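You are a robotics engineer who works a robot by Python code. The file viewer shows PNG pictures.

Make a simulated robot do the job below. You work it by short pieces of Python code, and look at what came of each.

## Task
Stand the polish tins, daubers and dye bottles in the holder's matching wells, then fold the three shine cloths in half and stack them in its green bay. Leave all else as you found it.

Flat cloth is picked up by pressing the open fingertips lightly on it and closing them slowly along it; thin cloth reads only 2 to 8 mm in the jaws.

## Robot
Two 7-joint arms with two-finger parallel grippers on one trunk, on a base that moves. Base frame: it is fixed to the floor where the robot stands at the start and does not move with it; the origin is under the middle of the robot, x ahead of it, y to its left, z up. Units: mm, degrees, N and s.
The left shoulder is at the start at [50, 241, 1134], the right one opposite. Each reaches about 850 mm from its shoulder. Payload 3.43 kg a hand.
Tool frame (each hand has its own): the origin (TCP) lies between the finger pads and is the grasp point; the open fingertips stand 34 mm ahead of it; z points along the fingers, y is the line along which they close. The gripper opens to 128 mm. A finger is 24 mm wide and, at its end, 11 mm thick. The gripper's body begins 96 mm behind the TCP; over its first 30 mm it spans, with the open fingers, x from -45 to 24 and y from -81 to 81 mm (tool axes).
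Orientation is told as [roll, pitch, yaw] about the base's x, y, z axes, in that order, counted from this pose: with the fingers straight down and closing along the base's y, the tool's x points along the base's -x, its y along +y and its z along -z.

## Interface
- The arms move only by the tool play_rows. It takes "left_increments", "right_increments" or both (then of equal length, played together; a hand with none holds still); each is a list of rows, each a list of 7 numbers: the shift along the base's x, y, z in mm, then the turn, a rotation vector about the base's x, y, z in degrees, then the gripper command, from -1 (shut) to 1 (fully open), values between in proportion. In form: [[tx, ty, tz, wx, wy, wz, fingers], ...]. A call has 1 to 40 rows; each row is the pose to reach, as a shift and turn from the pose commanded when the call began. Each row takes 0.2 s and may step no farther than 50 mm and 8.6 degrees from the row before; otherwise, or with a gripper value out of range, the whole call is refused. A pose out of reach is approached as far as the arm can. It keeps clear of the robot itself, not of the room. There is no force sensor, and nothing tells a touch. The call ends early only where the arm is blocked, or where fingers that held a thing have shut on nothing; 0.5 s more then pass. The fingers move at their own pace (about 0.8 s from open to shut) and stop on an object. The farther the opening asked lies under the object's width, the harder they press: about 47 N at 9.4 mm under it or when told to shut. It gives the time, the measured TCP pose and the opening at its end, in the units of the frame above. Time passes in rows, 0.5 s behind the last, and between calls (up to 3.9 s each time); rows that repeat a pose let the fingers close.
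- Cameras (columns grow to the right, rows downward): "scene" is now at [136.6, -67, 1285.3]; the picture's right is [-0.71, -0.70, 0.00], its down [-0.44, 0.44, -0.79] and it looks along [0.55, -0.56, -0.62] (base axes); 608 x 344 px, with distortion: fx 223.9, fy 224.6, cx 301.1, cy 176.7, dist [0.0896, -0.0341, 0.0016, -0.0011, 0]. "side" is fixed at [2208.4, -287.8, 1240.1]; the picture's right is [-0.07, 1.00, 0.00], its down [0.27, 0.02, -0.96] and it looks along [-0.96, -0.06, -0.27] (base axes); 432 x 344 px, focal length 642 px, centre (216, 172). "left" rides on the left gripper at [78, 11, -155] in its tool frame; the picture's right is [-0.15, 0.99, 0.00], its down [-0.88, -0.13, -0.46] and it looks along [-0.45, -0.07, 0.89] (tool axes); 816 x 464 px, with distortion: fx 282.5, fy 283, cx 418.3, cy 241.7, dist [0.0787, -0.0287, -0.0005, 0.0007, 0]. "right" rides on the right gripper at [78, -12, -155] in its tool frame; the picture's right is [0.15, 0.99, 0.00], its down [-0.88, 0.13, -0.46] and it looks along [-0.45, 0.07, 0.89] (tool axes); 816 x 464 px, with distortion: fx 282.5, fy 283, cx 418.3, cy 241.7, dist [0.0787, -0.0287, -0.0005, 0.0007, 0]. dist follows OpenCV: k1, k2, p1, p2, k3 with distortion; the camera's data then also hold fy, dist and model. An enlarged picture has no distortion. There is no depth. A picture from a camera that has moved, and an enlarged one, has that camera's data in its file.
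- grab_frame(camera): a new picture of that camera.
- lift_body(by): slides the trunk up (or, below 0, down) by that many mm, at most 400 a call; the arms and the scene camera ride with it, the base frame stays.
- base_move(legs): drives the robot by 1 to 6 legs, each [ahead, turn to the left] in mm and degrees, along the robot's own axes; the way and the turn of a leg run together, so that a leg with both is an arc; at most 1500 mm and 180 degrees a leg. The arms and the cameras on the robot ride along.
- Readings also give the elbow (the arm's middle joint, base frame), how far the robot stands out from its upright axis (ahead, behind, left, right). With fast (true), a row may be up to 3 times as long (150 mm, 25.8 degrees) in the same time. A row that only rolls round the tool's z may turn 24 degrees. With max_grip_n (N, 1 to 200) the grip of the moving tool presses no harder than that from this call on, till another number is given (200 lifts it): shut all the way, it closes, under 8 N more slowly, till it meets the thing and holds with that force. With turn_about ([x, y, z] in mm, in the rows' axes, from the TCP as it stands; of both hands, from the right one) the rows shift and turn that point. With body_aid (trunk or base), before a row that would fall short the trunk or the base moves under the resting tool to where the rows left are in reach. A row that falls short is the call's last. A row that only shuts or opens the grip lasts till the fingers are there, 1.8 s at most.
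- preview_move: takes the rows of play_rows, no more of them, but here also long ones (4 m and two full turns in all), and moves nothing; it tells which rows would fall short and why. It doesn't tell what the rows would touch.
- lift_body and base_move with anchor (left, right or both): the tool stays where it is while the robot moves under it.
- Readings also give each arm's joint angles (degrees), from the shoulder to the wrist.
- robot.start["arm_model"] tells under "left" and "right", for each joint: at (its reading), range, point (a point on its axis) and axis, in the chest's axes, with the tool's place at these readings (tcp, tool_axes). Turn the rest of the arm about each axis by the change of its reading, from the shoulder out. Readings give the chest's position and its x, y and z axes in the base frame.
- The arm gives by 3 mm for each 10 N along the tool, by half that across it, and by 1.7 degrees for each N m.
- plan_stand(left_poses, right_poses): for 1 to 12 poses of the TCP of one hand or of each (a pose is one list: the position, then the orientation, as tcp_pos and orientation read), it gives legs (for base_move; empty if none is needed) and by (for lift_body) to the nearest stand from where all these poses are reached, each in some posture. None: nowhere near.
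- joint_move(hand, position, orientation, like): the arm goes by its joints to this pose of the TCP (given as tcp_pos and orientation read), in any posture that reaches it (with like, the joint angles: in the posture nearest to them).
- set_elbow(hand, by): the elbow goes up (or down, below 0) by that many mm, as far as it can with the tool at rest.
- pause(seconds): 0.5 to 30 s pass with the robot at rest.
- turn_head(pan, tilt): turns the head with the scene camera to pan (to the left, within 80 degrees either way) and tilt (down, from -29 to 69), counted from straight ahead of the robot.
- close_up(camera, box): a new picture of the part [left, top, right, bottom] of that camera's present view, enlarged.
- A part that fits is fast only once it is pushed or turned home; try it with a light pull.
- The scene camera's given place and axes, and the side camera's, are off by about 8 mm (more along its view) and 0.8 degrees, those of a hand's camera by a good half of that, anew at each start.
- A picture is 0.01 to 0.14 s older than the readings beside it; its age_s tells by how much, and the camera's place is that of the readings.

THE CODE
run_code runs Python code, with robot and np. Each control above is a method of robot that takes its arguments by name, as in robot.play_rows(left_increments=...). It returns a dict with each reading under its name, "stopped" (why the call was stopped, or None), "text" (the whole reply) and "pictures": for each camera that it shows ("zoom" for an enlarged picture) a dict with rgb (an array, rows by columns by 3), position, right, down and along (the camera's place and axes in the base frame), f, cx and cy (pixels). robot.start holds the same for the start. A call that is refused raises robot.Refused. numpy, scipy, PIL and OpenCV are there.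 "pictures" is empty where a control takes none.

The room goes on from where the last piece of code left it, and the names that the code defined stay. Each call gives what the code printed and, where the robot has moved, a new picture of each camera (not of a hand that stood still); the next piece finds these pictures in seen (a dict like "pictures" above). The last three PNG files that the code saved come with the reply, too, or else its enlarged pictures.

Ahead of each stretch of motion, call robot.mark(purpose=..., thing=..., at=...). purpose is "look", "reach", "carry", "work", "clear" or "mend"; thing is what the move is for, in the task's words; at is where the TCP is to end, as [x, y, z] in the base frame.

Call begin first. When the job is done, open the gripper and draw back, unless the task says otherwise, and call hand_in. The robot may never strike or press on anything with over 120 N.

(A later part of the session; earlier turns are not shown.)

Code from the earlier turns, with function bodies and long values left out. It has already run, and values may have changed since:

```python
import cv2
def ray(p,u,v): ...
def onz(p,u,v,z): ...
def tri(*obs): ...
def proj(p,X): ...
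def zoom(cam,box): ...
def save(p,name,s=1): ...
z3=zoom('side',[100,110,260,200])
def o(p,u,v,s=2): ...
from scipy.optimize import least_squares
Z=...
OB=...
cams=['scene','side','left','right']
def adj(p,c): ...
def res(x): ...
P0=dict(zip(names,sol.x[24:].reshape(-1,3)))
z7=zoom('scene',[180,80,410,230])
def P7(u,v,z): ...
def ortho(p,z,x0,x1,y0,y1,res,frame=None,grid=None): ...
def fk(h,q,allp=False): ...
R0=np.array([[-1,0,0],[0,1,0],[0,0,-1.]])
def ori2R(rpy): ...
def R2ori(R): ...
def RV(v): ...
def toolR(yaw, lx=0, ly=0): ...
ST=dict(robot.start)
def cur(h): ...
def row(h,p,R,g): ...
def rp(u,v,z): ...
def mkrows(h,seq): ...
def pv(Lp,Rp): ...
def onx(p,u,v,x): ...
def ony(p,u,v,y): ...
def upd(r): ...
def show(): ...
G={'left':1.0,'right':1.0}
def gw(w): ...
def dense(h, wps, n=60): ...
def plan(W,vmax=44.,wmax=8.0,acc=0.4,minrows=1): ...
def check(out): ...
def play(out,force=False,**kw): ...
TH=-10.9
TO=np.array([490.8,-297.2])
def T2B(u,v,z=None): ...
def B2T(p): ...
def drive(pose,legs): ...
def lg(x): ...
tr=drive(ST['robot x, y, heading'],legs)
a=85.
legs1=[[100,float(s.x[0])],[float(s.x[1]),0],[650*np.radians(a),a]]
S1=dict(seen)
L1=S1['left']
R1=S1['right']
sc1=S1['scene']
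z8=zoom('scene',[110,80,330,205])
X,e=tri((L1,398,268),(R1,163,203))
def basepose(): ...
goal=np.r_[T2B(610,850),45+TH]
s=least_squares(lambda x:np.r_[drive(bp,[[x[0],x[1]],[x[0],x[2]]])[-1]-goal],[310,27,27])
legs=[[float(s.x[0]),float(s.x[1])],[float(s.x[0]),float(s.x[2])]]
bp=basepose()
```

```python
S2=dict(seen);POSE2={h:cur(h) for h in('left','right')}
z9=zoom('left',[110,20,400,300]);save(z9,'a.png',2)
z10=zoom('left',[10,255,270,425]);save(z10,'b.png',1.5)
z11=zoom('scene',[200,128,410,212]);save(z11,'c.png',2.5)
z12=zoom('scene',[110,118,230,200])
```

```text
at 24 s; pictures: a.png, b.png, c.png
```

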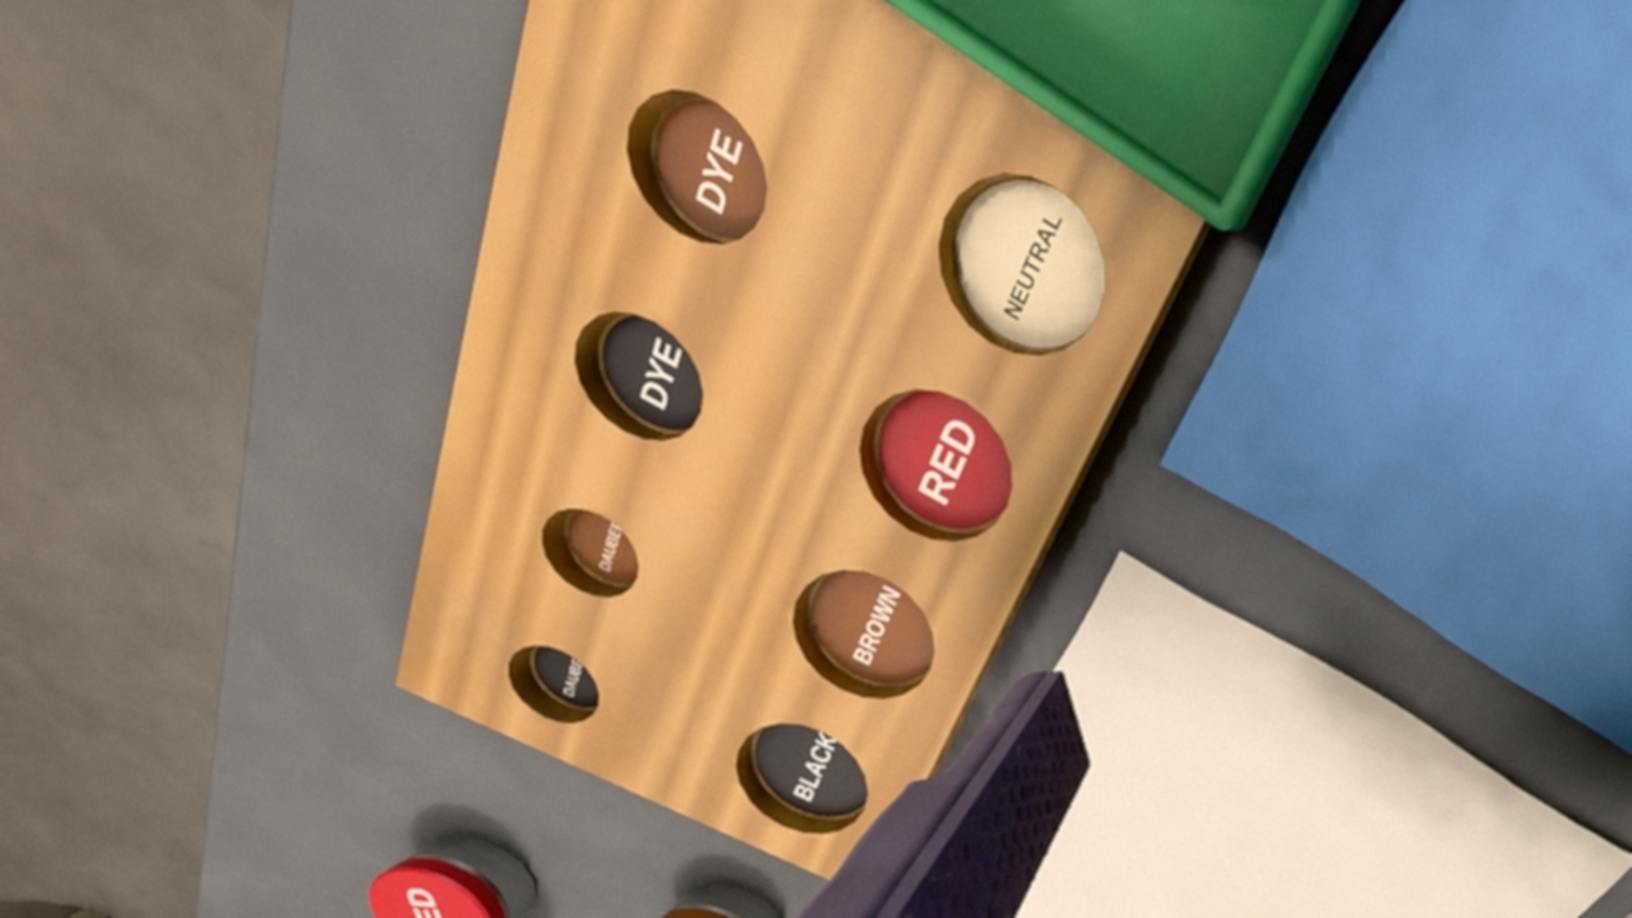

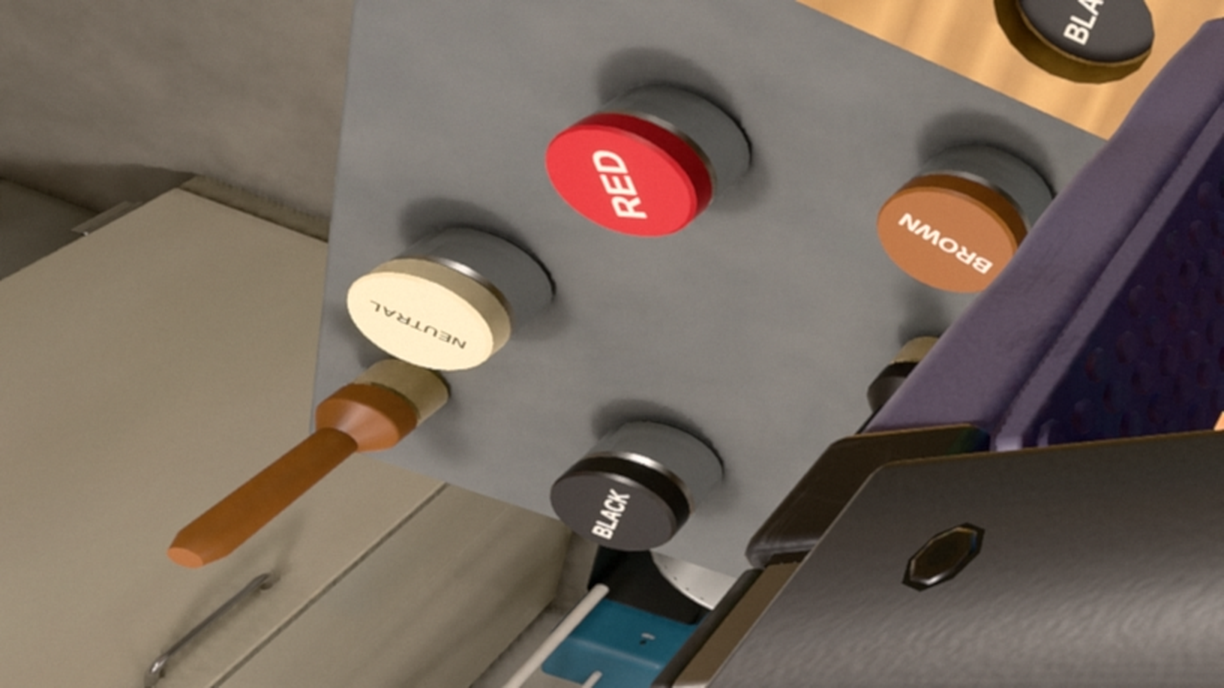

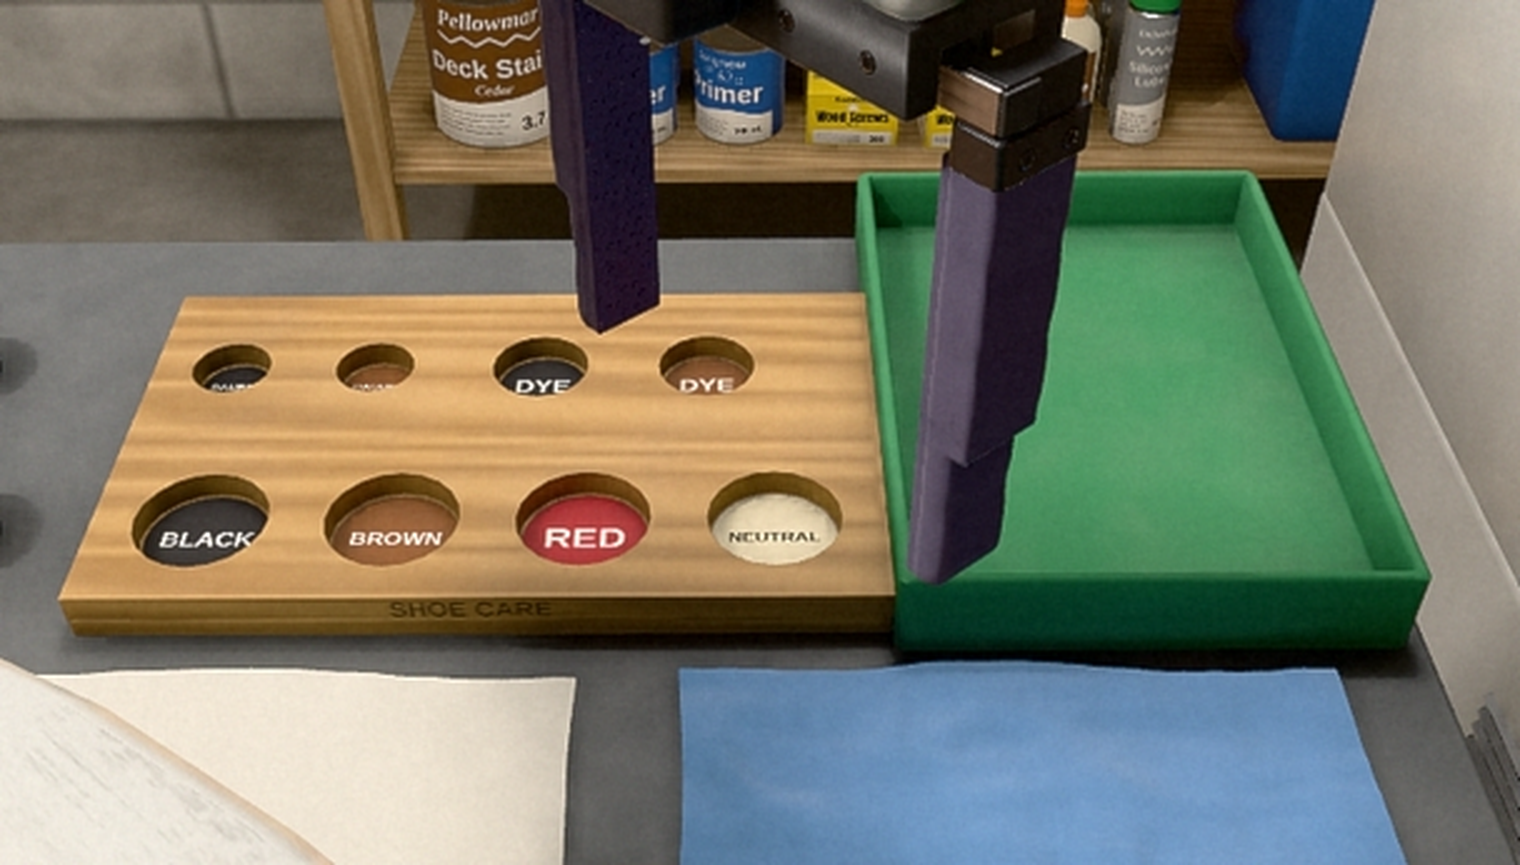

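```python
from scipy.ndimage import map_coordinates,gaussian_filter
def adjc(p,c):
    A=np.array([p['right'],p['down'],p['along']],float).T
    U,_,Vt=np.linalg.svd(A);A=U@Vt
    q=dict(p);q['position']=np.array(p['position'])+A@c[:3];B=A@RV(c[3:])
    q['right'],q['down'],q['along']=B.T;return q
def onz_n(p,uv,z):
    uv=np.array(uv,float).reshape(-1,2);f=p['f'];fy=p.get('fy',f)
    if p.get('dist') is not None:
        K=np.array([[f,0,p['cx']],[0,fy,p['cy']],[0,0,1.]]);xy=cv2.undistortPointsIter(uv[:,None],K,np.array(p['dist'],float),None,None,(3,50,1e-9))[:,0]
    else:xy=(uv-[p['cx'],p['cy']])/[f,fy]
    d=np.array(p['along'])+xy[:,:1]*np.array(p['right'])+xy[:,1:]*np.array(p['down']);o_=np.array(p['position'])
    return o_+d*((z-o_[2])/d[:,2:])
def circfit(p,c,r,win=(4,2.5,1.5),fixr=False,sig=0.8,arc=None,mode='any'):
    c=np.array(c,float);im=gaussian_filter(p['rgb'].astype(float),(sig,sig,0));th=np.linspace(0,2*np.pi,90,endpoint=False)
    if arc is not None:
        d=c[:2]-np.array(p['position'])[:2];a0=np.arctan2(d[1],d[0]);th=a0+np.radians(np.linspace(-arc,arc,70))
    for w in win:
        rr=r+np.arange(-w,w+.01,0.1)
        P=c+np.stack([np.outer(np.cos(th),rr),np.outer(np.sin(th),rr),np.zeros((len(th),len(rr)))],-1)
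        uv=proj(p,P.reshape(-1,3));I=np.stack([map_coordinates(im[...,k],[uv[:,1],uv[:,0]],order=1,mode='nearest') for k in range(3)],-1).reshape(len(th),len(rr),3)
        g=np.linalg.norm(np.gradient(gaussian_filter(I,(0,1.5,0)),axis=1),axis=2);k=g.argmax(1);E=P[np.arange(len(th)),k]
        ok=(k>0)&(k<len(rr)-1)
        s=least_squares(lambda x:np.hypot(E[ok,0]-x[0],E[ok,1]-x[1])-(r if fixr else x[2]),[c[0],c[1],r],loss='cauchy',f_scale=0.3)
        c[:2]=s.x[:2];r=r if fixr else s.x[2]
    return c,r,float(np.median(np.abs(s.fun))),int((np.abs(s.fun)<0.5).sum())
def draw(p,circs,s=2,name='a.png',im=None):
    im=cv2.resize(p['rgb'],None,fx=s,fy=s,interpolation=cv2.INTER_CUBIC);th=np.linspace(0,2*np.pi,36,endpoint=False)
    for c,r in circs:
        for u,v in proj(p,np.r_[[c],np.array(c)+r*np.c_[np.cos(th),np.sin(th),0*th]]):cv2.circle(im,(int(round((u+.5)*s-.5)),int(round((v+.5)*s-.5))),1,(0,255,255),-1)
    if name:save(im,name)
    return im
Z.update({'z8':(z8,2.3,'scene'),'z9':(z9,2,'left'),'z10':(z10,1.5,'left'),'z11':(z11,2.5,'scene'),'z7':(z7,2.5,'scene')})
OB['w_neu']=dict(z1=(534,192))
for n,a,b,c in [('w_bktin',(802,778),(201,520),(300,439)),('w_brown',(863,634),(392,520),(427,376)),('w_red',(936,465),(583,519),(541,320)),('w_neu',(1022,263),(775,518),(643,269)),('w_bkdaub',(554,683),(231,368),(191,389)),('w_brdaub',(590,552),(375,367),(298,340)),('w_bkdye',(639,375),(541,366),(410,290)),('w_brdye',(697,166),(707,365),(511,244))]:
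    OB[n].update(z9=a,z11=b,z8=c)
OB['hc1'].update(z11=(58,599),z8=(277,508));OB['hc2'].update(z9=(396,686),z11=(185,297))
OB['red']['z10']=(622,180);OB['brown']['z10']=(946,241);OB['neu']['z10']=(421,320);OB['bktin']['z10']=(613,511);OB['brdaub']['z10']=(185,557)
OB['wh2']=dict(z9=(1121,550),z11=(575,678),z8=(622,379),z7=(612,226));OB['bl1']=dict(z9=(1161,464),z11=(680,670),z8=(672,346))
OB['wh1']['z8']=(212,601)
rad={'w_bktin':30,'w_brown':30,'w_red':30,'w_neu':30,'w_bkdaub':20,'w_brdaub':20,'w_bkdye':24,'w_brdye':24,'red':26,'brown':26,'neu':26,'bktin':26}
OBS={n:{k:np.array(o(Z[k][0],*uv,Z[k][1])[1:]) for k,uv in d.items()} for n,d in OB.items()}
SIG={}
CC=np.zeros((4,6))
def BA():
    global CC,PP
    names=list(OBS);keys=sorted({k for d in OBS.values() for k in d})
    X0=np.array([tri(*[(adjc(Z[k][0],CC[cams.index(Z[k][2])]),*uv) for k,uv in OBS[n].items()])[0] for n in names])
    idx={k:[i for i,n in enumerate(names) if k in OBS[n]] for k in keys}
    U={k:np.array([OBS[names[i]][k] for i in idx[k]]) for k in keys}
    Sg={k:np.array([np.hypot(SIG.get((names[i],k),1.0),0.4*Z[k][0]['f']/np.linalg.norm(X0[i]-Z[k][0]['position'])) for i in idx[k]])[:,None] for k in keys}
    def res(x):
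        C=x[:24].reshape(4,6);X=x[24:].reshape(-1,3);r=[]
        for k in keys:r+=list(((proj(adjc(Z[k][0],C[cams.index(Z[k][2])]),X[idx[k]])-U[k])/Sg[k]).ravel())
        for i in range(4):
            sp,sr=(6,0.55) if i<2 else (3,0.3);r+=list(C[i,:3]/sp)+list(C[i,3:]/sr)
        t=[X[names.index(n),2] for n in('bktin','neu','red','brown')];r+=list((t-np.mean(t))/0.2)
        t=[X[i,2] for i,n in enumerate(names) if n[:2] in('w_','hc')];r+=list((t-np.mean(t))/0.1)
        return np.array(r)
    s=least_squares(res,np.r_[CC.ravel(),X0.ravel()],loss='soft_l1',f_scale=2);CC=s.x[:24].reshape(4,6);PP=dict(zip(names,s.x[24:].reshape(-1,3)))
    sd=np.sqrt(np.diag(np.linalg.inv(s.jac.T@s.jac)))
    print('rms',np.sqrt(np.mean(s.fun**2)));print(CC);print('sd left',sd[12:18]);return dict(zip(names,sd[24:].reshape(-1,3)))
def cam(k):return adjc(Z[k][0],CC[cams.index(Z[k][2])])
BA()
fits={}
for n in rad:
    for k in OBS[n]:
        if k in('z3','z6'):continue
        q=cam(k);c0=onz(q,*OBS[n][k],PP[n][2]);c,r,e,m=circfit(q,c0,rad[n],win=(3,2,1.2));fits.setdefault(k,[]).append((c,r))
        print(n,k,c-PP[n],round(r,1),round(e,2),m)
        if m>50:OBS[n][k]=proj(q,c)[0];SIG[n,k]=0.4
draw(cam('z9'),fits['z9'],2,'a.png');draw(cam('z10'),fits['z10'],1.5,'b.png')
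sd=BA()
for n in PP:print(n,PP[n],B2T(PP[n])[:2],sd[n])
```

```text
rms 0.5912449624114464
[[-2.98  5.45 -8.94 -0.15 -0.48  0.25]
 [ 3.85 -2.53  4.66 -0.19 -0.33  0.  ]
 [-6.   -2.48 -1.62  0.5  -0.35 -0.39]
 [ 2.79  1.51  2.42 -0.    0.14 -0.11]]
sd left [1.13 1.54 2.32 0.14 0.15 0.12]
w_bktin z1 [ 1.1  -0.51  0.  ] 27.1 0.2 79
w_bktin z9 [-0.8  0.1  0. ] 27.0 0.17 86
w_bktin z11 [-0.65  0.84  0.  ] 27.1 0.15 83
w_bktin z8 [ 0.52 -0.45  0.  ] 27.2 0.26 60
w_brown z1 [ 0.93 -0.4   0.  ] 27.1 0.21 79
w_brown z9 [-0.84 -0.19  0.  ] 27.1 0.11 89
w_brown z11 [-0.63  0.8   0.  ] 27.2 0.15 83
w_brown z8 [ 0.4  -0.48  0.  ] 27.2 0.33 55
w_red z1 [ 1.32 -0.2   0.  ] 27.1 0.22 80
w_red z9 [-0.9  -0.22  0.  ] 27.2 0.1 90
w_red z11 [-0.46  0.96  0.  ] 27.2 0.12 90
w_red z8 [0.62 0.04 0.  ] 27.1 0.37 64
w_neu z1 [ 1.22 -0.29  0.  ] 27.1 0.23 68
w_neu z9 [-1.15 -0.39  0.  ] 27.2 0.12 82
w_neu z11 [-0.73  0.82 -0.  ] 27.3 0.14 78
w_neu z8 [ 0.22 -0.12  0.  ] 27.0 0.41 52
w_bkdaub z1 [ 1.12 -0.44  0.  ] 17.2 0.15 83
w_bkdaub z9 [-0.54  0.2   0.  ] 17.1 0.1 84
w_bkdaub z11 [-0.94  1.09  0.  ] 17.2 0.19 74
w_bkdaub z8 [0.6  0.27 0.  ] 17.2 0.31 60
w_brdaub z1 [ 1.24 -0.65  0.  ] 17.3 0.13 87
w_brdaub z9 [-0.62 -0.13  0.  ] 17.2 0.1 85
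w_brdaub z11 [-0.76  0.84  0.  ] 17.2 0.21 72
w_brdaub z8 [0.57 0.13 0.  ] 17.2 0.3 62
w_bkdye z1 [ 1.35 -0.38  0.  ] 21.3 0.2 74
w_bkdye z9 [-0.77 -0.16  0.  ] 21.2 0.1 90
w_bkdye z11 [-0.76  1.06  0.  ] 21.1 0.19 79
w_bkdye z8 [0.75 0.24 0.  ] 21.0 0.36 63
w_brdye z1 [ 1.32 -0.29 -0.  ] 21.2 0.21 76
w_brdye z9 [-0.69 -0.46  0.  ] 21.3 0.09 90
w_brdye z11 [-0.7   0.79  0.  ] 21.2 0.21 76
w_brdye z8 [0.64 0.06 0.  ] 21.1 0.46 49
red z2 [-0.6   0.07  0.  ] 25.9 0.28 65
red z10 [-0.57  0.12  0.  ] 25.9 0.2 82
brown z2 [ 0.08 -0.27  0.  ] 26.0 0.34 60
brown z4 [ 1.75 -2.65  0.  ] 26.3 0.38 56
brown z10 [-0.14 -0.16  0.  ] 25.8 0.2 72
neu z2 [-0.89  0.18  0.  ] 26.0 0.18 74
neu z4 [ 1.4  -0.61  0.  ] 26.3 0.34 60
neu z10 [-0.4   0.55  0.  ] 26.1 0.21 72
bktin z2 [-0.01 -0.47  0.  ] 25.8 0.11 79
bktin z4 [ 1.98 -1.4   0.  ] 26.1 0.3 71
bktin z5 [ 0.82 -0.05  0.  ] 26.2 0.12 76
bktin z10 [ 0.71  0.   -0.  ] 26.1 0.42 55
rms 0.637690815337438
[[-0.38  4.2  -8.51 -0.27 -0.65  0.24]
 [ 7.57 -3.46  6.76 -0.25 -0.48 -0.09]
 [-7.32 -4.18 -2.28  0.54 -0.18 -0.55]
 [ 2.27  1.14  3.17 -0.03  0.11 -0.03]]
sd left [0.9  1.37 2.32 0.11 0.12 0.09]
brdaub [ 556.75 -351.08  885.28] [74.95 40.43] [0.66 0.53 2.52]
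bkdaub [ 657.21 -568.65  885.44] [214.74 235.08] [0.86 0.9  2.61]
brdye [ 583.97 -575.77  892.95] [144.16 255.93] [0.77 0.99 2.63]
bkdye [ 497.32 -559.27  892.56] [ 55.96 256.11] [0.65 1.08 2.68]
bktin [ 546.11 -455.21  829.07] [ 84.19 144.7 ] [0.39 0.35 2.51]
neu [ 639.79 -387.75  829.12] [163.42  60.74] [0.42 0.35 2.51]
red [ 744.77 -464.55  829.12] [281.03 116.31] [0.48 0.35 2.51]
brown [ 760.57 -579.65  829.25] [318.31 226.34] [0.45 0.35 2.51]
hc1 [ 822.19 -644.56  821.71] [391.09 278.43] [0.87 0.82 2.53]
hc2 [ 856.88 -449.18  821.75] [388.21  80.01] [0.72 0.62 2.53]
w_bktin [ 872.79 -608.53  821.75] [433.97 233.48] [0.45 0.48 2.52]
w_brown [ 949.23 -622.79  821.74] [511.73 233.03] [0.44 0.52 2.53]
w_red [1025.62 -636.96  821.74] [589.42 232.49] [0.43 0.58 2.53]
w_bkdaub [ 881.2  -508.78  821.77] [423.36 133.94] [0.41 0.47 2.53]
w_brdaub [ 944.89 -520.6   821.76] [488.15 133.5 ] [0.39 0.51 2.53]
w_bkdye [1018.41 -534.25  821.75] [562.92 133.  ] [0.38 0.56 2.53]
w_brdye [1091.78 -547.86  821.74] [637.53 132.5 ] [0.41 0.64 2.53]
bay1 [1139.26 -711.63  838.16] [715.13 284.33] [1.45 1.14 2.69]
or1 [ 728.2  -651.83  806.12] [300.17 303.34] [1.13 1.21 2.73]
or2 [ 486.36 -606.59  802.79] [ 54.14 304.65] [1.12 2.8  3.13]
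wh1 [ 769.08 -657.53  802.43] [341.4 301.2] [0.88 1.04 2.61]
w_neu [1101.95 -651.11  821.73] [667.05 231.96] [0.43 0.65 2.53]
wh2 [1013.34 -705.67  802.72] [590.35 302.29] [0.73 0.91 2.74]
bl1 [1052.81 -711.39  805.59] [630.19 300.45] [0.72 0.98 2.81]
at 24 s; pictures: a.png, b.png
```

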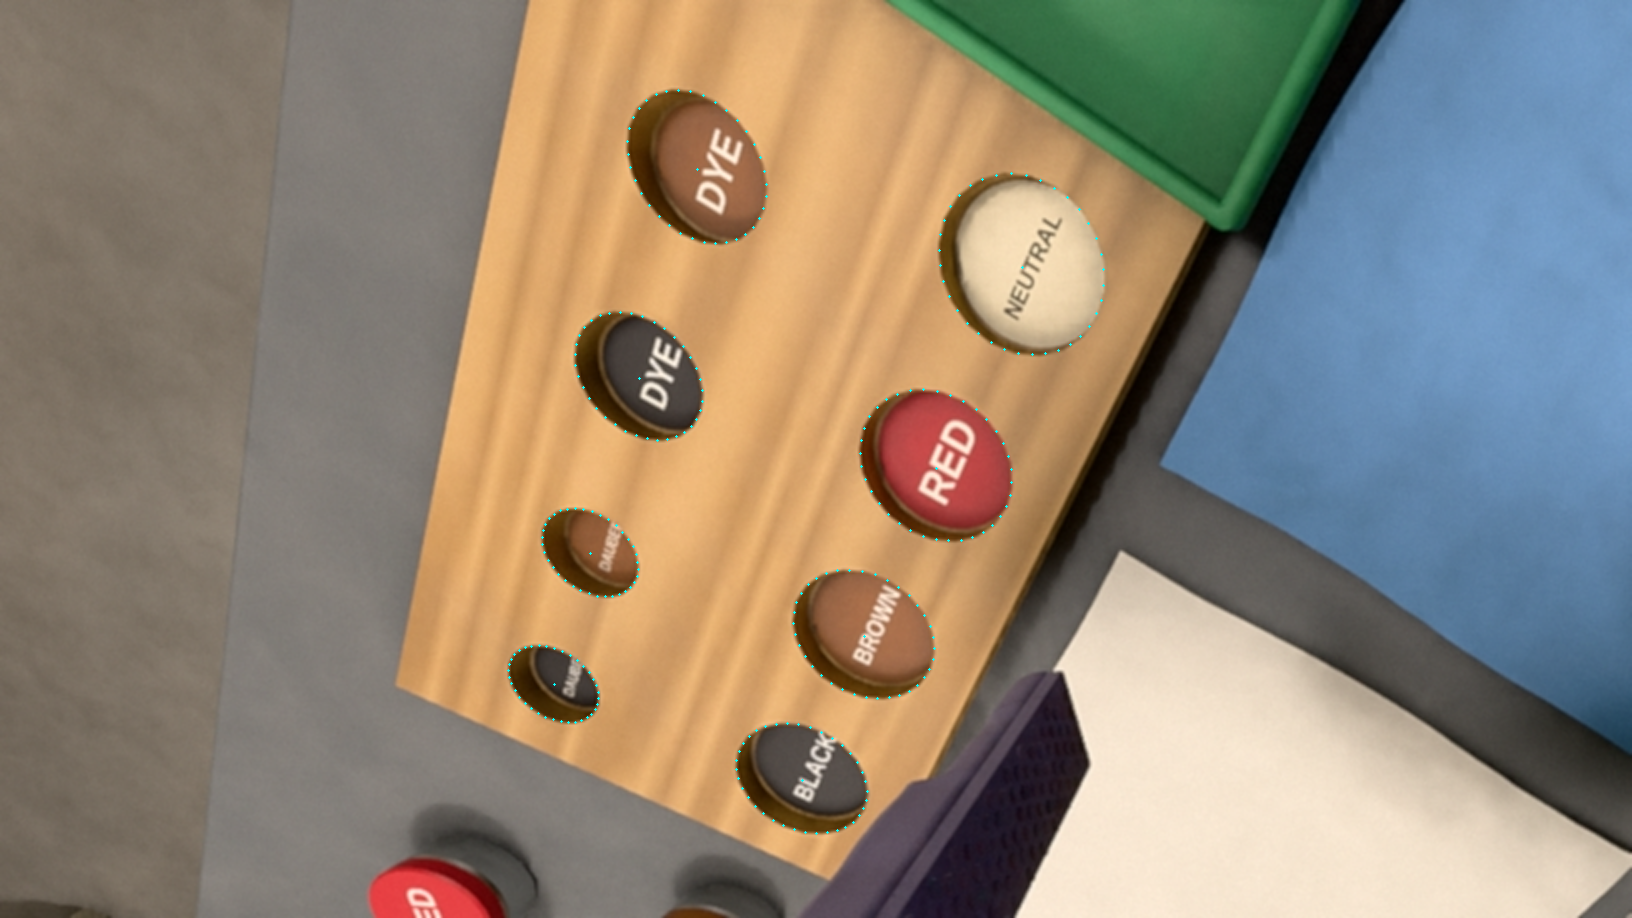

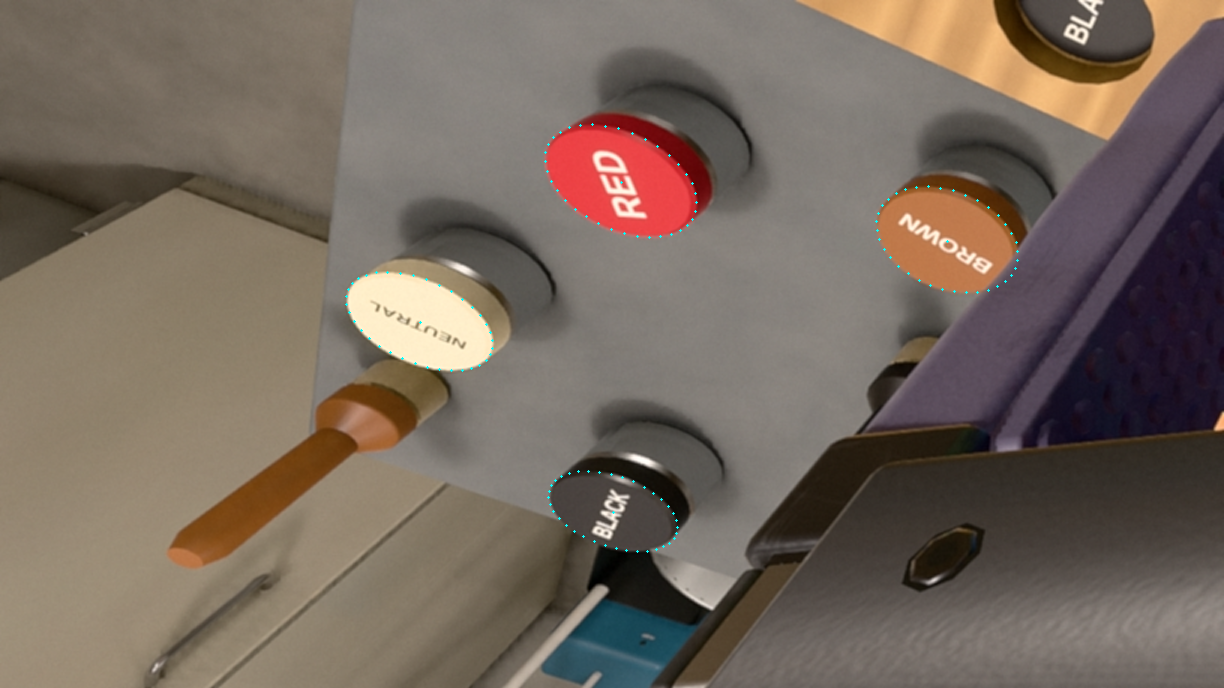

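```python
za=zoom('left',[280,190,560,290])
def toolpts(h,pts,pose=None):
    p,Rc=pose or cur(h);return p+np.array(pts,float)@Rc.T
tips=[[x,y,34] for y in(64,-64,75,-75) for x in(12,-12)]
im=cv2.resize(za['rgb'],None,fx=2,fy=2,interpolation=cv2.INTER_CUBIC);im=(255*(im/255.)**0.6).astype('u1')
for q,col in((za,(255,0,0)),(adjc(za,CC[2]),(0,255,0))):
    uv=(proj(q,toolpts('left',tips))+.5)*2-.5;print(uv.round(0).tolist())
    for u,v in uv:cv2.circle(im,(int(u),int(v)),3,col,-1)
save(im,'a.png')
# item sizes from the side view (z3)
q=cam('z3')
def sidew(n,u0,u1,v):
    x=PP[n][0];a=onx(*o(q,u0,v),x);b=onx(*o(q,u1,v),x);print(n,'w',round(b[1]-a[1],1),'z',round(a[2],1))
sidew('red',402,520,455);sidew('red',404,518,490);sidew('brdaub',721,756,240);sidew('brdaub',723,753,330);sidew('brdaub',705,769,352);sidew('brdaub',707,767,385);sidew('bkdye',297,375,300);sidew('bkdye',307,359,200);sidew('bkdye',297,375,250);sidew('bkdye',307,359,222)
save(z3,'b.png',3)
```

```text
[[1332.0, 164.0], [1334.0, 353.0], [263.0, 317.0], [319.0, 490.0], [1429.0, 150.0], [1425.0, 340.0], [176.0, 329.0], [235.0, 502.0]]
[[1396.0, 225.0], [1393.0, 409.0], [336.0, 364.0], [386.0, 534.0], [1492.0, 212.0], [1484.0, 398.0], [250.0, 376.0], [303.0, 545.0]]
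red w 52.2 z 820.1
red w 50.6 z 804.0
brdaub w 17.0 z 877.5
brdaub w 14.7 z 832.5
brdaub w 31.3 z 821.3
brdaub w 29.5 z 804.6
bkdye w 40.1 z 829.6
bkdye w 26.5 z 881.7
bkdye w 40.0 z 855.7
bkdye w 26.6 z 870.3
at 24 s; pictures: a.png, b.png
```

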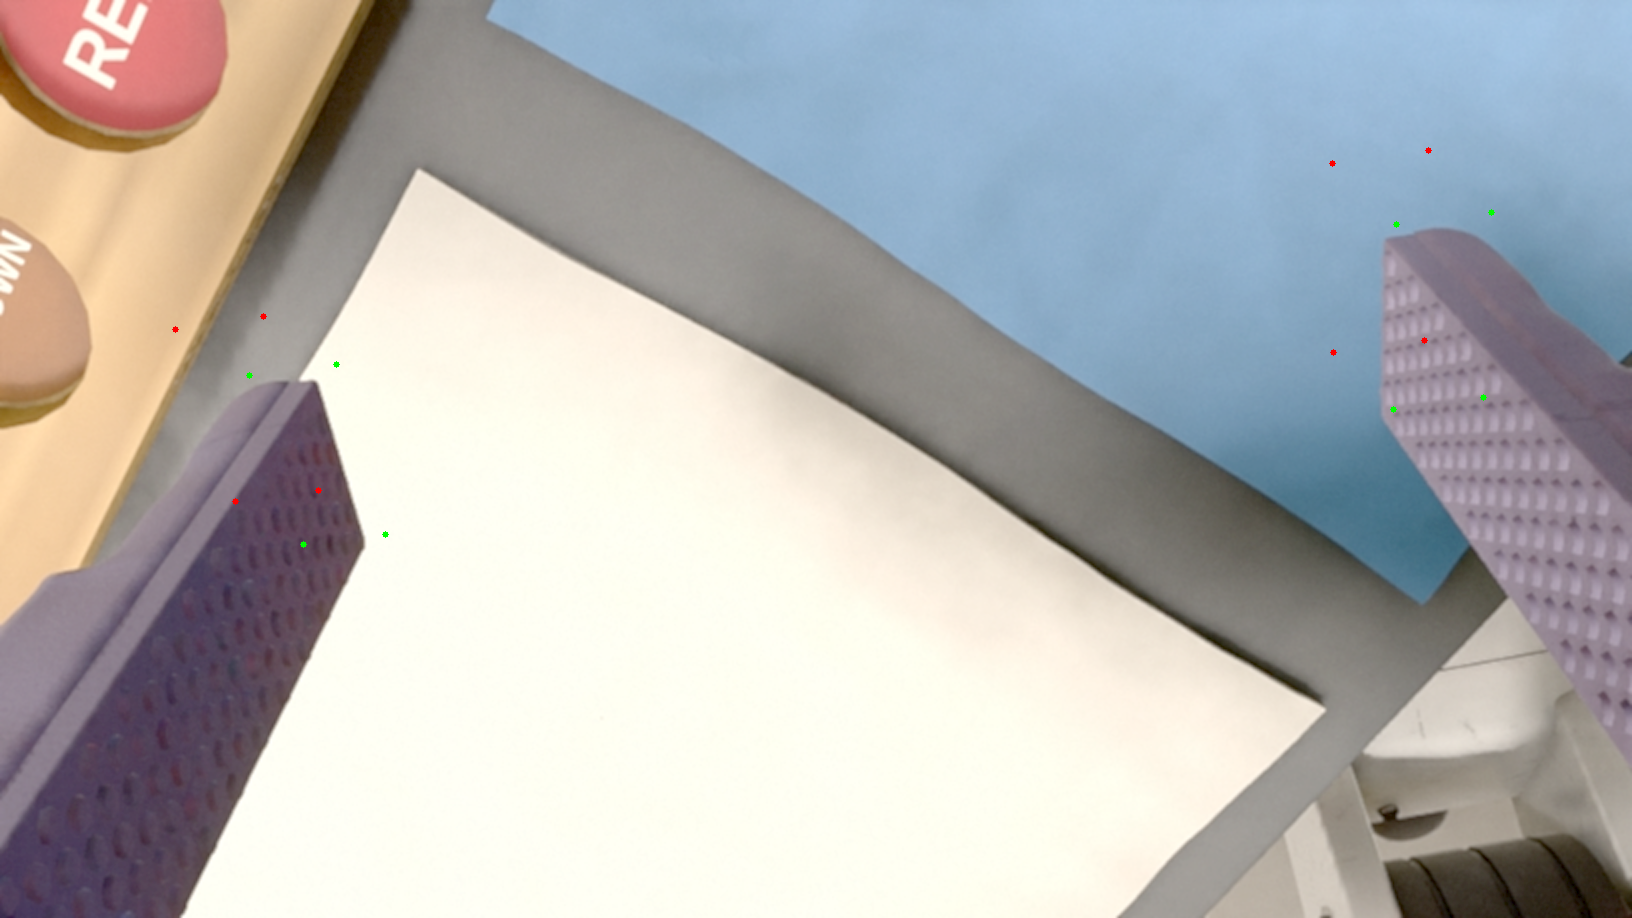

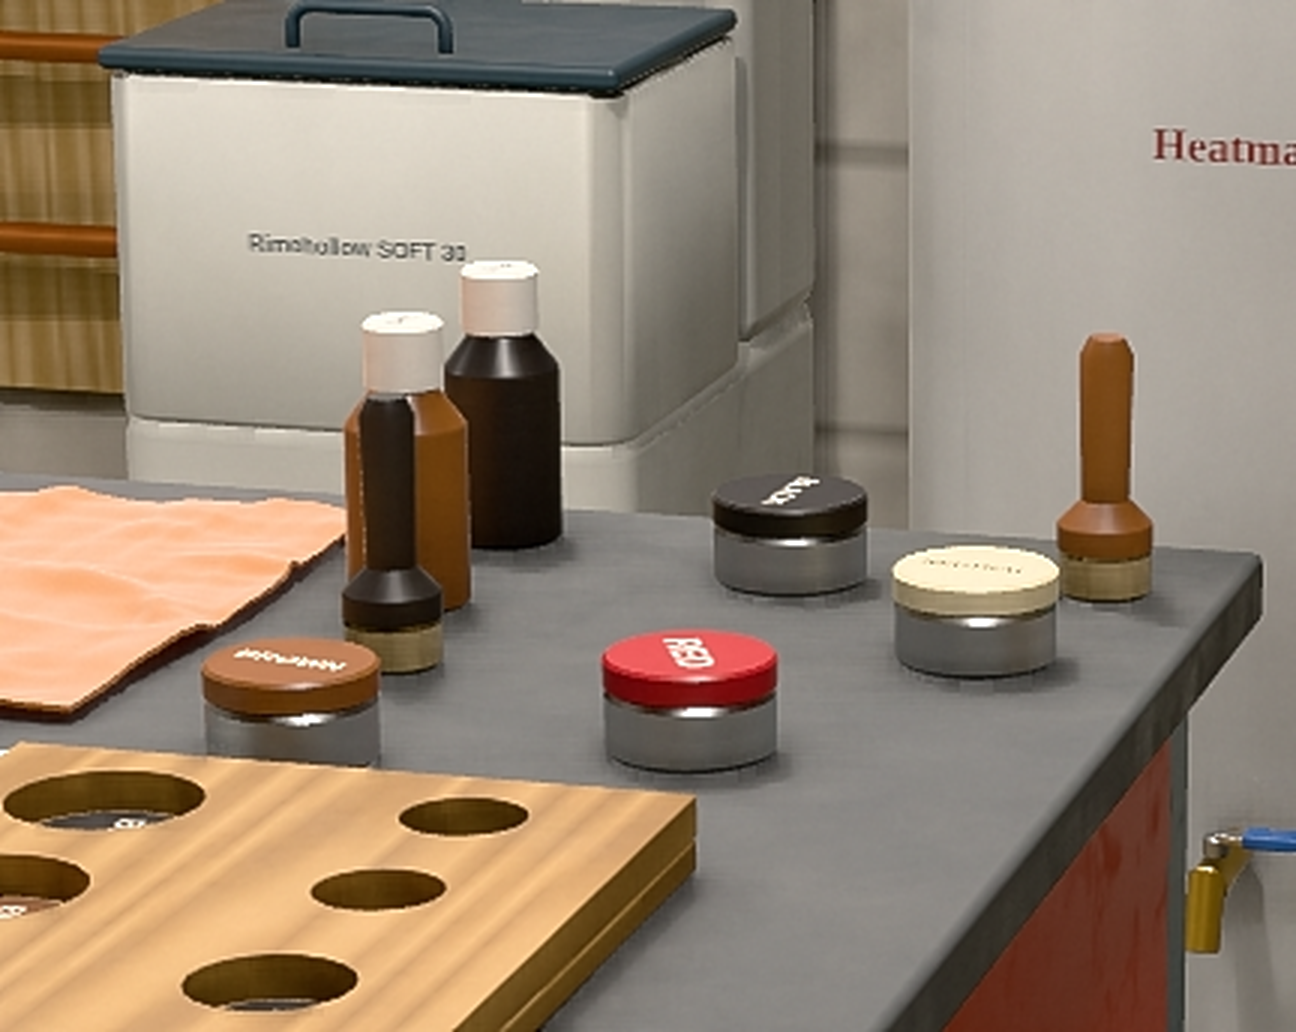

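```python
STAND={k:0 for k in('z1','z2','z4','z5','z7')};STAND['z8']=1
TIPS={'left':(za,cur('left'),np.array([[1386,239],[1382,412],[316,381],[364,546]],float)/2-0.25)}
SS=np.zeros((2,3));SP=[np.array([0,0.]),np.array([350,-1350.])]
def camx(k,C,S):
    q=adjc(Z[k][0],C[cams.index(Z[k][2])])
    if k in STAND:
        i=STAND[k];R=RV([0,0,S[i,2]]);c=np.r_[SP[i],0];q['position']=c+R@(q['position']-c)+np.r_[S[i,:2],0]
        for a in('right','down','along'):q[a]=R@q[a]
    return q
def cam(k):return camx(k,CC,SS)
def BA():
    global CC,PP,SS
    names=list(OBS);keys=sorted({k for d in OBS.values() for k in d})
    X0=np.array([PP[n] if n in PP else tri(*[(cam(k),*uv) for k,uv in OBS[n].items()])[0] for n in names])
    idx={k:[i for i,n in enumerate(names) if k in OBS[n]] for k in keys}
    U={k:np.array([OBS[names[i]][k] for i in idx[k]]) for k in keys}
    Sg={k:np.array([np.hypot(SIG.get((names[i],k),1.0),(0.3 if k not in STAND else 0.6)*Z[k][0]['f']/np.linalg.norm(X0[i]-Z[k][0]['position'])) for i in idx[k]])[:,None] for k in keys}
    def res(x):
        C=x[:24].reshape(4,6);S=x[24:30].reshape(2,3);X=x[30:].reshape(-1,3);r=[]
        for k in keys:r+=list(((proj(camx(k,C,S),X[idx[k]])-U[k])/Sg[k]).ravel())
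        for i in range(4):
            sp,sr=(6,0.55) if i<2 else (4,0.4);r+=list(C[i,:3]/sp)+list(C[i,3:]/sr)
        r+=list((S/[1.5,1.5,0.1]).ravel())
        for h,(p,pose,uv) in TIPS.items():
            r+=list(((proj(adjc(p,C[cams.index(h)]),toolpts(h,[[11.3,64,34],[-11.3,64,34],[11.3,-64,34],[-11.3,-64,34]],pose))-uv)/2.0).ravel())
        t=[X[names.index(n),2] for n in('bktin','neu','red','brown')];r+=list((t-np.mean(t))/0.2)
        t=[X[i,2] for i,n in enumerate(names) if n[:2] in('w_','hc')];r+=list((t-np.mean(t))/0.1)
        return np.array(r)
    s=least_squares(res,np.r_[CC.ravel(),SS.ravel(),X0.ravel()],loss='soft_l1',f_scale=2);CC=s.x[:24].reshape(4,6);SS=s.x[24:30].reshape(2,3);PP=dict(zip(names,s.x[30:].reshape(-1,3)))
    sd=np.sqrt(np.diag(np.linalg.inv(s.jac.T@s.jac)))
    print('rms',np.sqrt(np.mean(s.fun**2)));print(CC,SS);print('sd left',sd[12:18]);return dict(zip(names,sd[30:].reshape(-1,3)))
sd=BA()
for n in list(PP)[:17]+['w_neu']:print(n,PP[n],sd[n])
print('floor',tri(o(cam('z9'),947,462,2),o(cam('z11'),584,538,2.5)),tri(o(cam('z9'),1033,267,2),o(cam('z11'),774,537,2.5)))
print('table',tri(o(cam('z11'),75,634,2.5),o(cam('z8'),284,536,2.3),o(cam('z1'),959,460,2)))
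def shoulder(h):
    A=np.array(ST['chest axes']);return np.array(ST['chest position'])+50*A[0]+(241.2 if h=='left' else -241.2)*A[1]
def radial(p,h='left'):
    d=np.array(p)[:2]-shoulder(h)[:2];return np.degrees(np.arctan2(d[1],d[0]))
def camR(d,lean=0):
    # camera side toward base direction d; fingers lean toward d by lean
    return RV([0,0,d])@RV([0,-lean,0])@RV([0,0,180])@R0
for n in rad:print(n,round(radial(PP[n])),round(np.linalg.norm(PP[n][:2]-shoulder('left')[:2])))
d=95.
p=PP['brown']
out=plan({'left':[dict(p=[p[0],p[1],p[2]+22+75],R=camR(d),g=gw(74))]})
robot.mark(purpose='reach',thing='brown polish tin',at=[float(p[0]),float(p[1]),float(p[2]+22)])
r=play(out);show()
```

```text
rms 0.5504443938391703
[[-2.74  8.61 -7.8  -0.14 -0.32  0.36]
 [ 2.61  1.13 -1.15 -0.23 -0.19  0.04]
 [-4.44 -5.37 -0.06  0.63 -0.47 -0.35]
 [ 1.45 -1.21  4.18  0.09  0.06  0.07]] [[ 0.62  4.95  0.02]
 [-1.13  1.05  0.07]]
sd left [0.55 0.45 0.77 0.1  0.11 0.1 ]
brdaub [ 556.58 -346.91  881.86] [1.07 1.08 1.28]
bkdaub [ 656.88 -566.27  882.18] [1.06 1.11 1.37]
brdye [ 583.16 -572.98  889.9 ] [1.03 1.24 1.39]
bkdye [ 496.07 -555.86  889.76] [1.04 1.41 1.43]
bktin [ 545.72 -451.87  825.34] [0.83 0.91 1.26]
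neu [ 639.83 -384.26  825.38] [0.85 0.89 1.25]
red [ 745.24 -462.26  825.36] [0.75 0.7  1.25]
brown [ 760.86 -578.16  825.46] [0.65 0.57 1.24]
hc1 [ 822.67 -643.83  817.9 ] [0.91 0.89 1.23]
hc2 [ 858.18 -447.45  817.93] [0.91 0.83 1.23]
w_bktin [ 873.59 -607.88  817.93] [0.54 0.53 1.22]
w_brown [ 950.2  -622.57  817.93] [0.49 0.5  1.22]
w_red [1026.76 -637.19  817.93] [0.46 0.5  1.23]
w_bkdaub [ 882.43 -507.61  817.94] [0.6  0.61 1.22]
w_brdaub [ 946.29 -519.79  817.93] [0.56 0.59 1.22]
w_bkdye [1020.   -533.85  817.93] [0.53 0.6  1.23]
w_brdye [1093.71 -547.98  817.92] [0.52 0.64 1.23]
w_neu [1103.33 -651.78  817.93] [0.46 0.54 1.23]
floor (array([1026.32, -637.09,  806.36]), [0.0, 0.0]) (array([1103.28, -652.35,  806.79]), [0.3, 0.3])
table (array([ 822.37, -642.76,  796.98]), [0.4, 0.6, 0.5])
w_bktin 85 414
w_brown 74 414
w_red 63 429
w_neu 54 456
w_bkdaub 85 515
w_brdaub 77 513
w_bkdye 69 521
w_brdye 61 539
red 99 565
brown 99 448
neu 107 665
bktin 117 638
left rows 11 err [-0.46  0.06 -0.06] deg 0.14 w 72.9
left [760.4, -578.1, 922.4] [0.1, 0.0, -84.9] w 72.9 q [104.5, 110.7, -94.3, 93.0, -94.6, 99.4, 42.7]
right [1371.4, -1272.2, 1020.2] [0.1, -0.1, -140.7] w 128.0 q [141.0, 60.9, -123.9, 123.1, -64.3, 88.5, 49.9]
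base [931.4, -1247.4, 34.3] chest [929.8, -1247.6, 1134.7] t 26.7
at 27 s; pictures: scene, left, side
```

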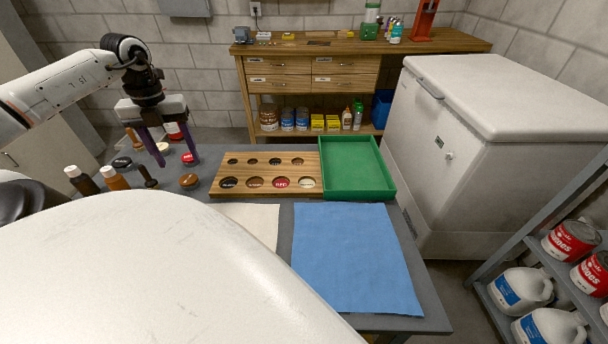

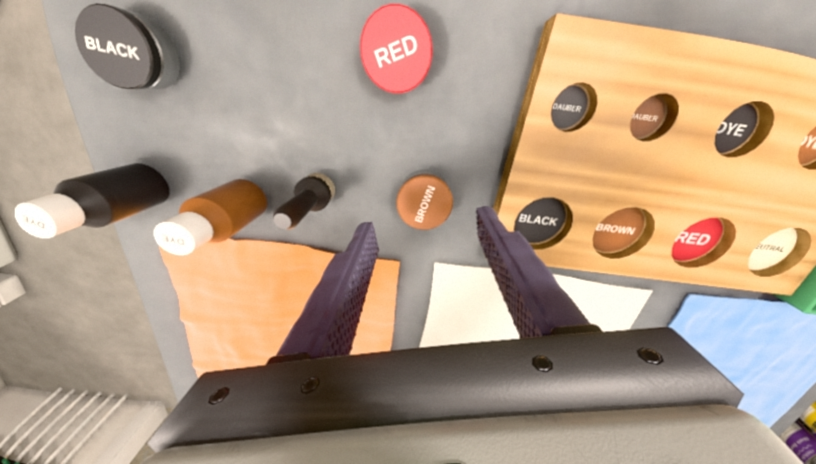

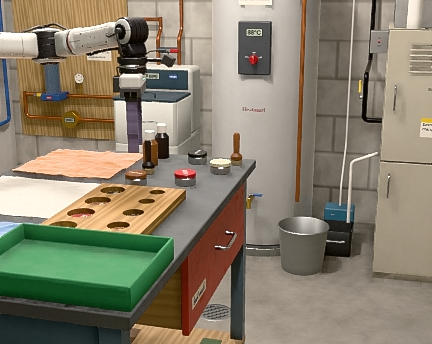

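```python
RAD={'w_bktin':27.1,'w_brown':27.1,'w_red':27.1,'w_neu':27.1,'w_bkdaub':17.2,'w_brdaub':17.2,'w_bkdye':21.2,'w_brdye':21.2,'red':25.9,'brown':25.9,'neu':25.9,'bktin':25.9,'brdye':13.0,'bkdye':13.0}
def addview(key,box,names,win=(4,2,1.2),camn='left',name=None):
    p=zoom(camn,box);Z[key]=(p,1,camn);q=cam(key);cs=[]
    for n in names:
        c,r,e,m=circfit(q,PP[n],RAD[n],win=win);cs.append((c,r));print(key,n,c-PP[n],round(r,2),round(e,2),m)
        if m>55 and abs(r-RAD[n])<1:OBS[n][key]=proj(q,c)[0];SIG[n,key]=0.4
    if name:draw(q,cs,1.5,name)
addview('v3a',[340,0,816,290],['brown','red','w_bktin','w_brown','w_red','w_neu','w_bkdaub','w_brdaub','w_bkdye'],name='a.png')
addview('v3b',[5,0,350,260],['bktin','brdye','bkdye'],win=(6,3,1.5),name='b.png')
sd=BA()
for n in list(PP)[:17]+['w_neu']:print(n,PP[n],sd[n])
```

```text
v3a brown [-0.98 -2.54  0.  ] 25.88 0.11 89
v3a red [-1.2  -2.84  0.  ] 25.51 0.19 87
v3a w_bktin [-0.54 -3.22  0.  ] 27.11 0.12 79
v3a w_brown [-0.94 -3.11  0.  ] 27.14 0.1 87
v3a w_red [-1.31 -3.09  0.  ] 27.07 0.16 85
v3a w_neu [-1.96 -2.99  0.  ] 27.12 0.2 83
v3a w_bkdaub [-0.23 -3.48  0.  ] 17.36 0.09 88
v3a w_brdaub [-0.44 -3.59  0.  ] 17.34 0.1 89
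v3a w_bkdye [-0.79 -3.7   0.  ] 21.24 0.1 89
v3b bktin [-1.89 -2.35  0.  ] 26.08 0.05 80
v3b brdye [-0.88 -2.96  0.  ] 13.12 0.09 90
v3b bkdye [-1.97 -1.81  0.  ] 13.27 0.11 79
rms 0.6606659334789562
[[ 1.36 10.02 -5.44  0.04 -0.75  0.12]
 [ 4.54 -1.19  2.31 -0.26 -0.35 -0.02]
 [-5.54 -6.32 -1.4   0.42 -0.18 -0.61]
 [ 1.95  0.9   6.    0.05  0.06 -0.04]] [[-2.08  1.54 -0.07]
 [ 0.18  0.26 -0.06]]
sd left [0.34 0.35 0.77 0.05 0.03 0.05]
brdaub [ 554.28 -350.2   882.71] [0.95 0.7  0.8 ]
bkdaub [ 655.78 -568.94  883.14] [0.94 0.91 0.91]
brdye [ 582.22 -576.17  890.6 ] [0.56 0.48 0.83]
bkdye [ 494.67 -558.34  890.68] [0.71 0.47 0.79]
bktin [ 543.94 -455.1   826.37] [0.57 0.45 0.72]
neu [ 638.01 -387.38  826.39] [0.69 0.56 0.71]
red [ 743.5  -464.66  826.34] [0.43 0.44 0.7 ]
brown [ 759.92 -580.27  826.56] [0.37 0.37 0.7 ]
hc1 [ 822.51 -645.83  819.41] [0.82 0.81 0.64]
hc2 [ 856.7  -449.68  819.44] [0.81 0.72 0.64]
w_bktin [ 873.24 -609.69  819.45] [0.35 0.4  0.64]
w_brown [ 949.76 -623.91  819.45] [0.36 0.41 0.64]
w_red [1026.26 -638.09  819.46] [0.39 0.44 0.64]
w_bkdaub [ 881.52 -509.64  819.46] [0.39 0.44 0.64]
w_brdaub [ 945.3  -521.48  819.46] [0.39 0.46 0.64]
w_bkdye [1018.91 -535.17  819.46] [0.42 0.48 0.64]
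w_brdye [1092.58 -548.71  819.45] [0.48 0.56 0.64]
w_neu [1102.68 -652.19  819.46] [0.44 0.47 0.64]
at 27 s; pictures: a.png, b.png
```

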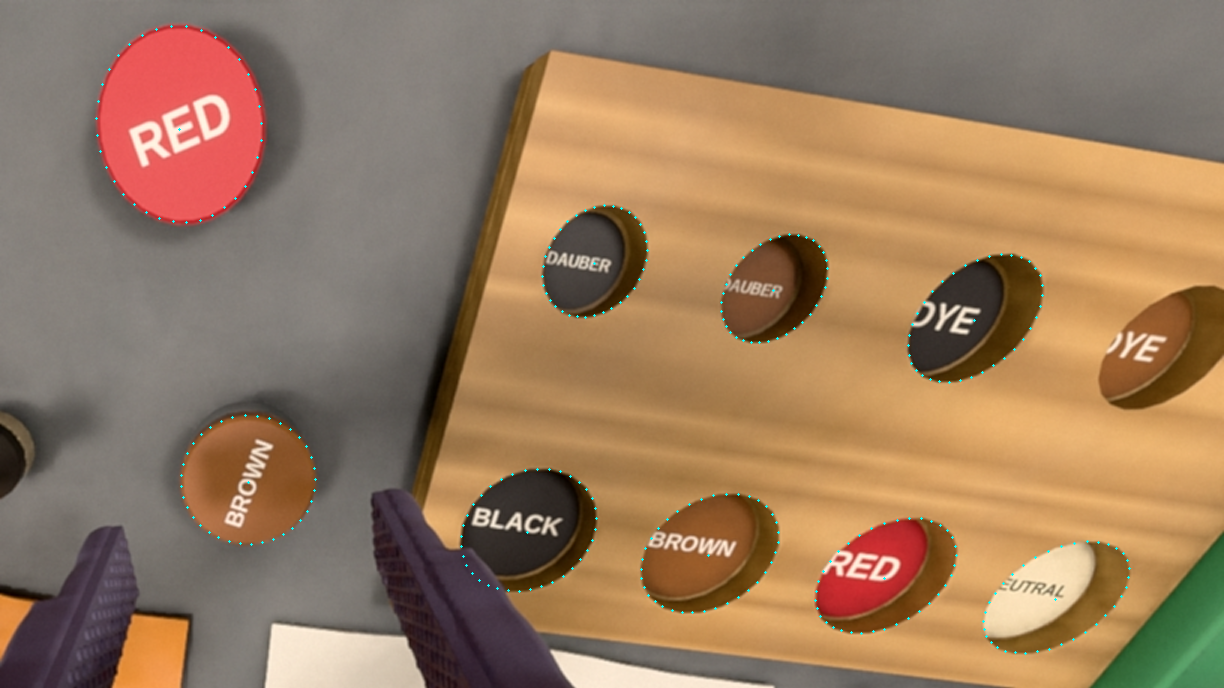

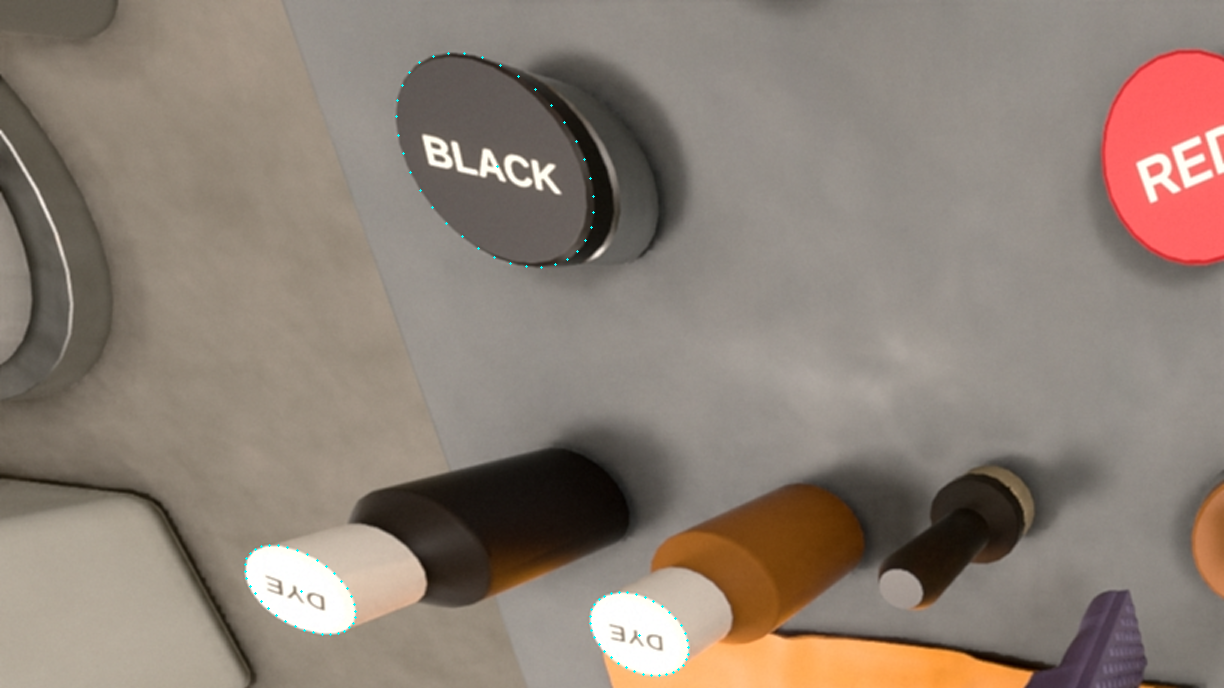

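```python
def grip(h,g,n=None,rows=1):
    hs=[h] if isinstance(h,str) else h
    kw={x+'_increments':[[0,0,0,0,0,0,g]]*rows for x in hs}
    if n:kw['max_grip_n']=n
    r=upd(robot.play_rows(**kw))
    for x in hs:G[x]=g
    print('grip',[ST[x+'_grip_width'] for x in hs]);return r
def mark(pur,thing,at):robot.mark(purpose=pur,thing=thing,at=[round(float(x),1) for x in at])
c,r_,e,m=circfit(cam('v3a'),PP['brown'],25.9);print(c,r_)
ZT=798.0;ZR=819.5
Rg=camR(95);pg=np.r_[c[:2],848.5]
play(plan({'left':[dict(p=pg,R=Rg,v=0.7)]}))
grip('left',-1,20)
pg=cur('left')[0];print(pg)
w=PP['w_brown'];ph=np.r_[w[:2],pg[2]-ZT+ZR+9]
mark('carry','brown polish tin',ph-[0,0,20])
play(plan({'left':[dict(p=pg+[0,0,48],r=22),dict(p=np.r_[ph[:2],pg[2]+48],r=14),dict(p=ph,R=Rg)]}))
zb=zoom('left',[340,160,520,300]);save(zb,'a.png',1.5)
```

```text
[ 759.95 -580.11  826.56] 25.89897055774037
left rows 4 err [ 0.45 -0.49 -0.2 ] deg 0.0 w 72.9
grip [50.8]
[ 760.4 -580.7  848.8]
left rows 8 err [-0.16  0.31  0.  ] deg 0.0 w 50.8
at 32 s; pictures: scene, left, side, a.png
```

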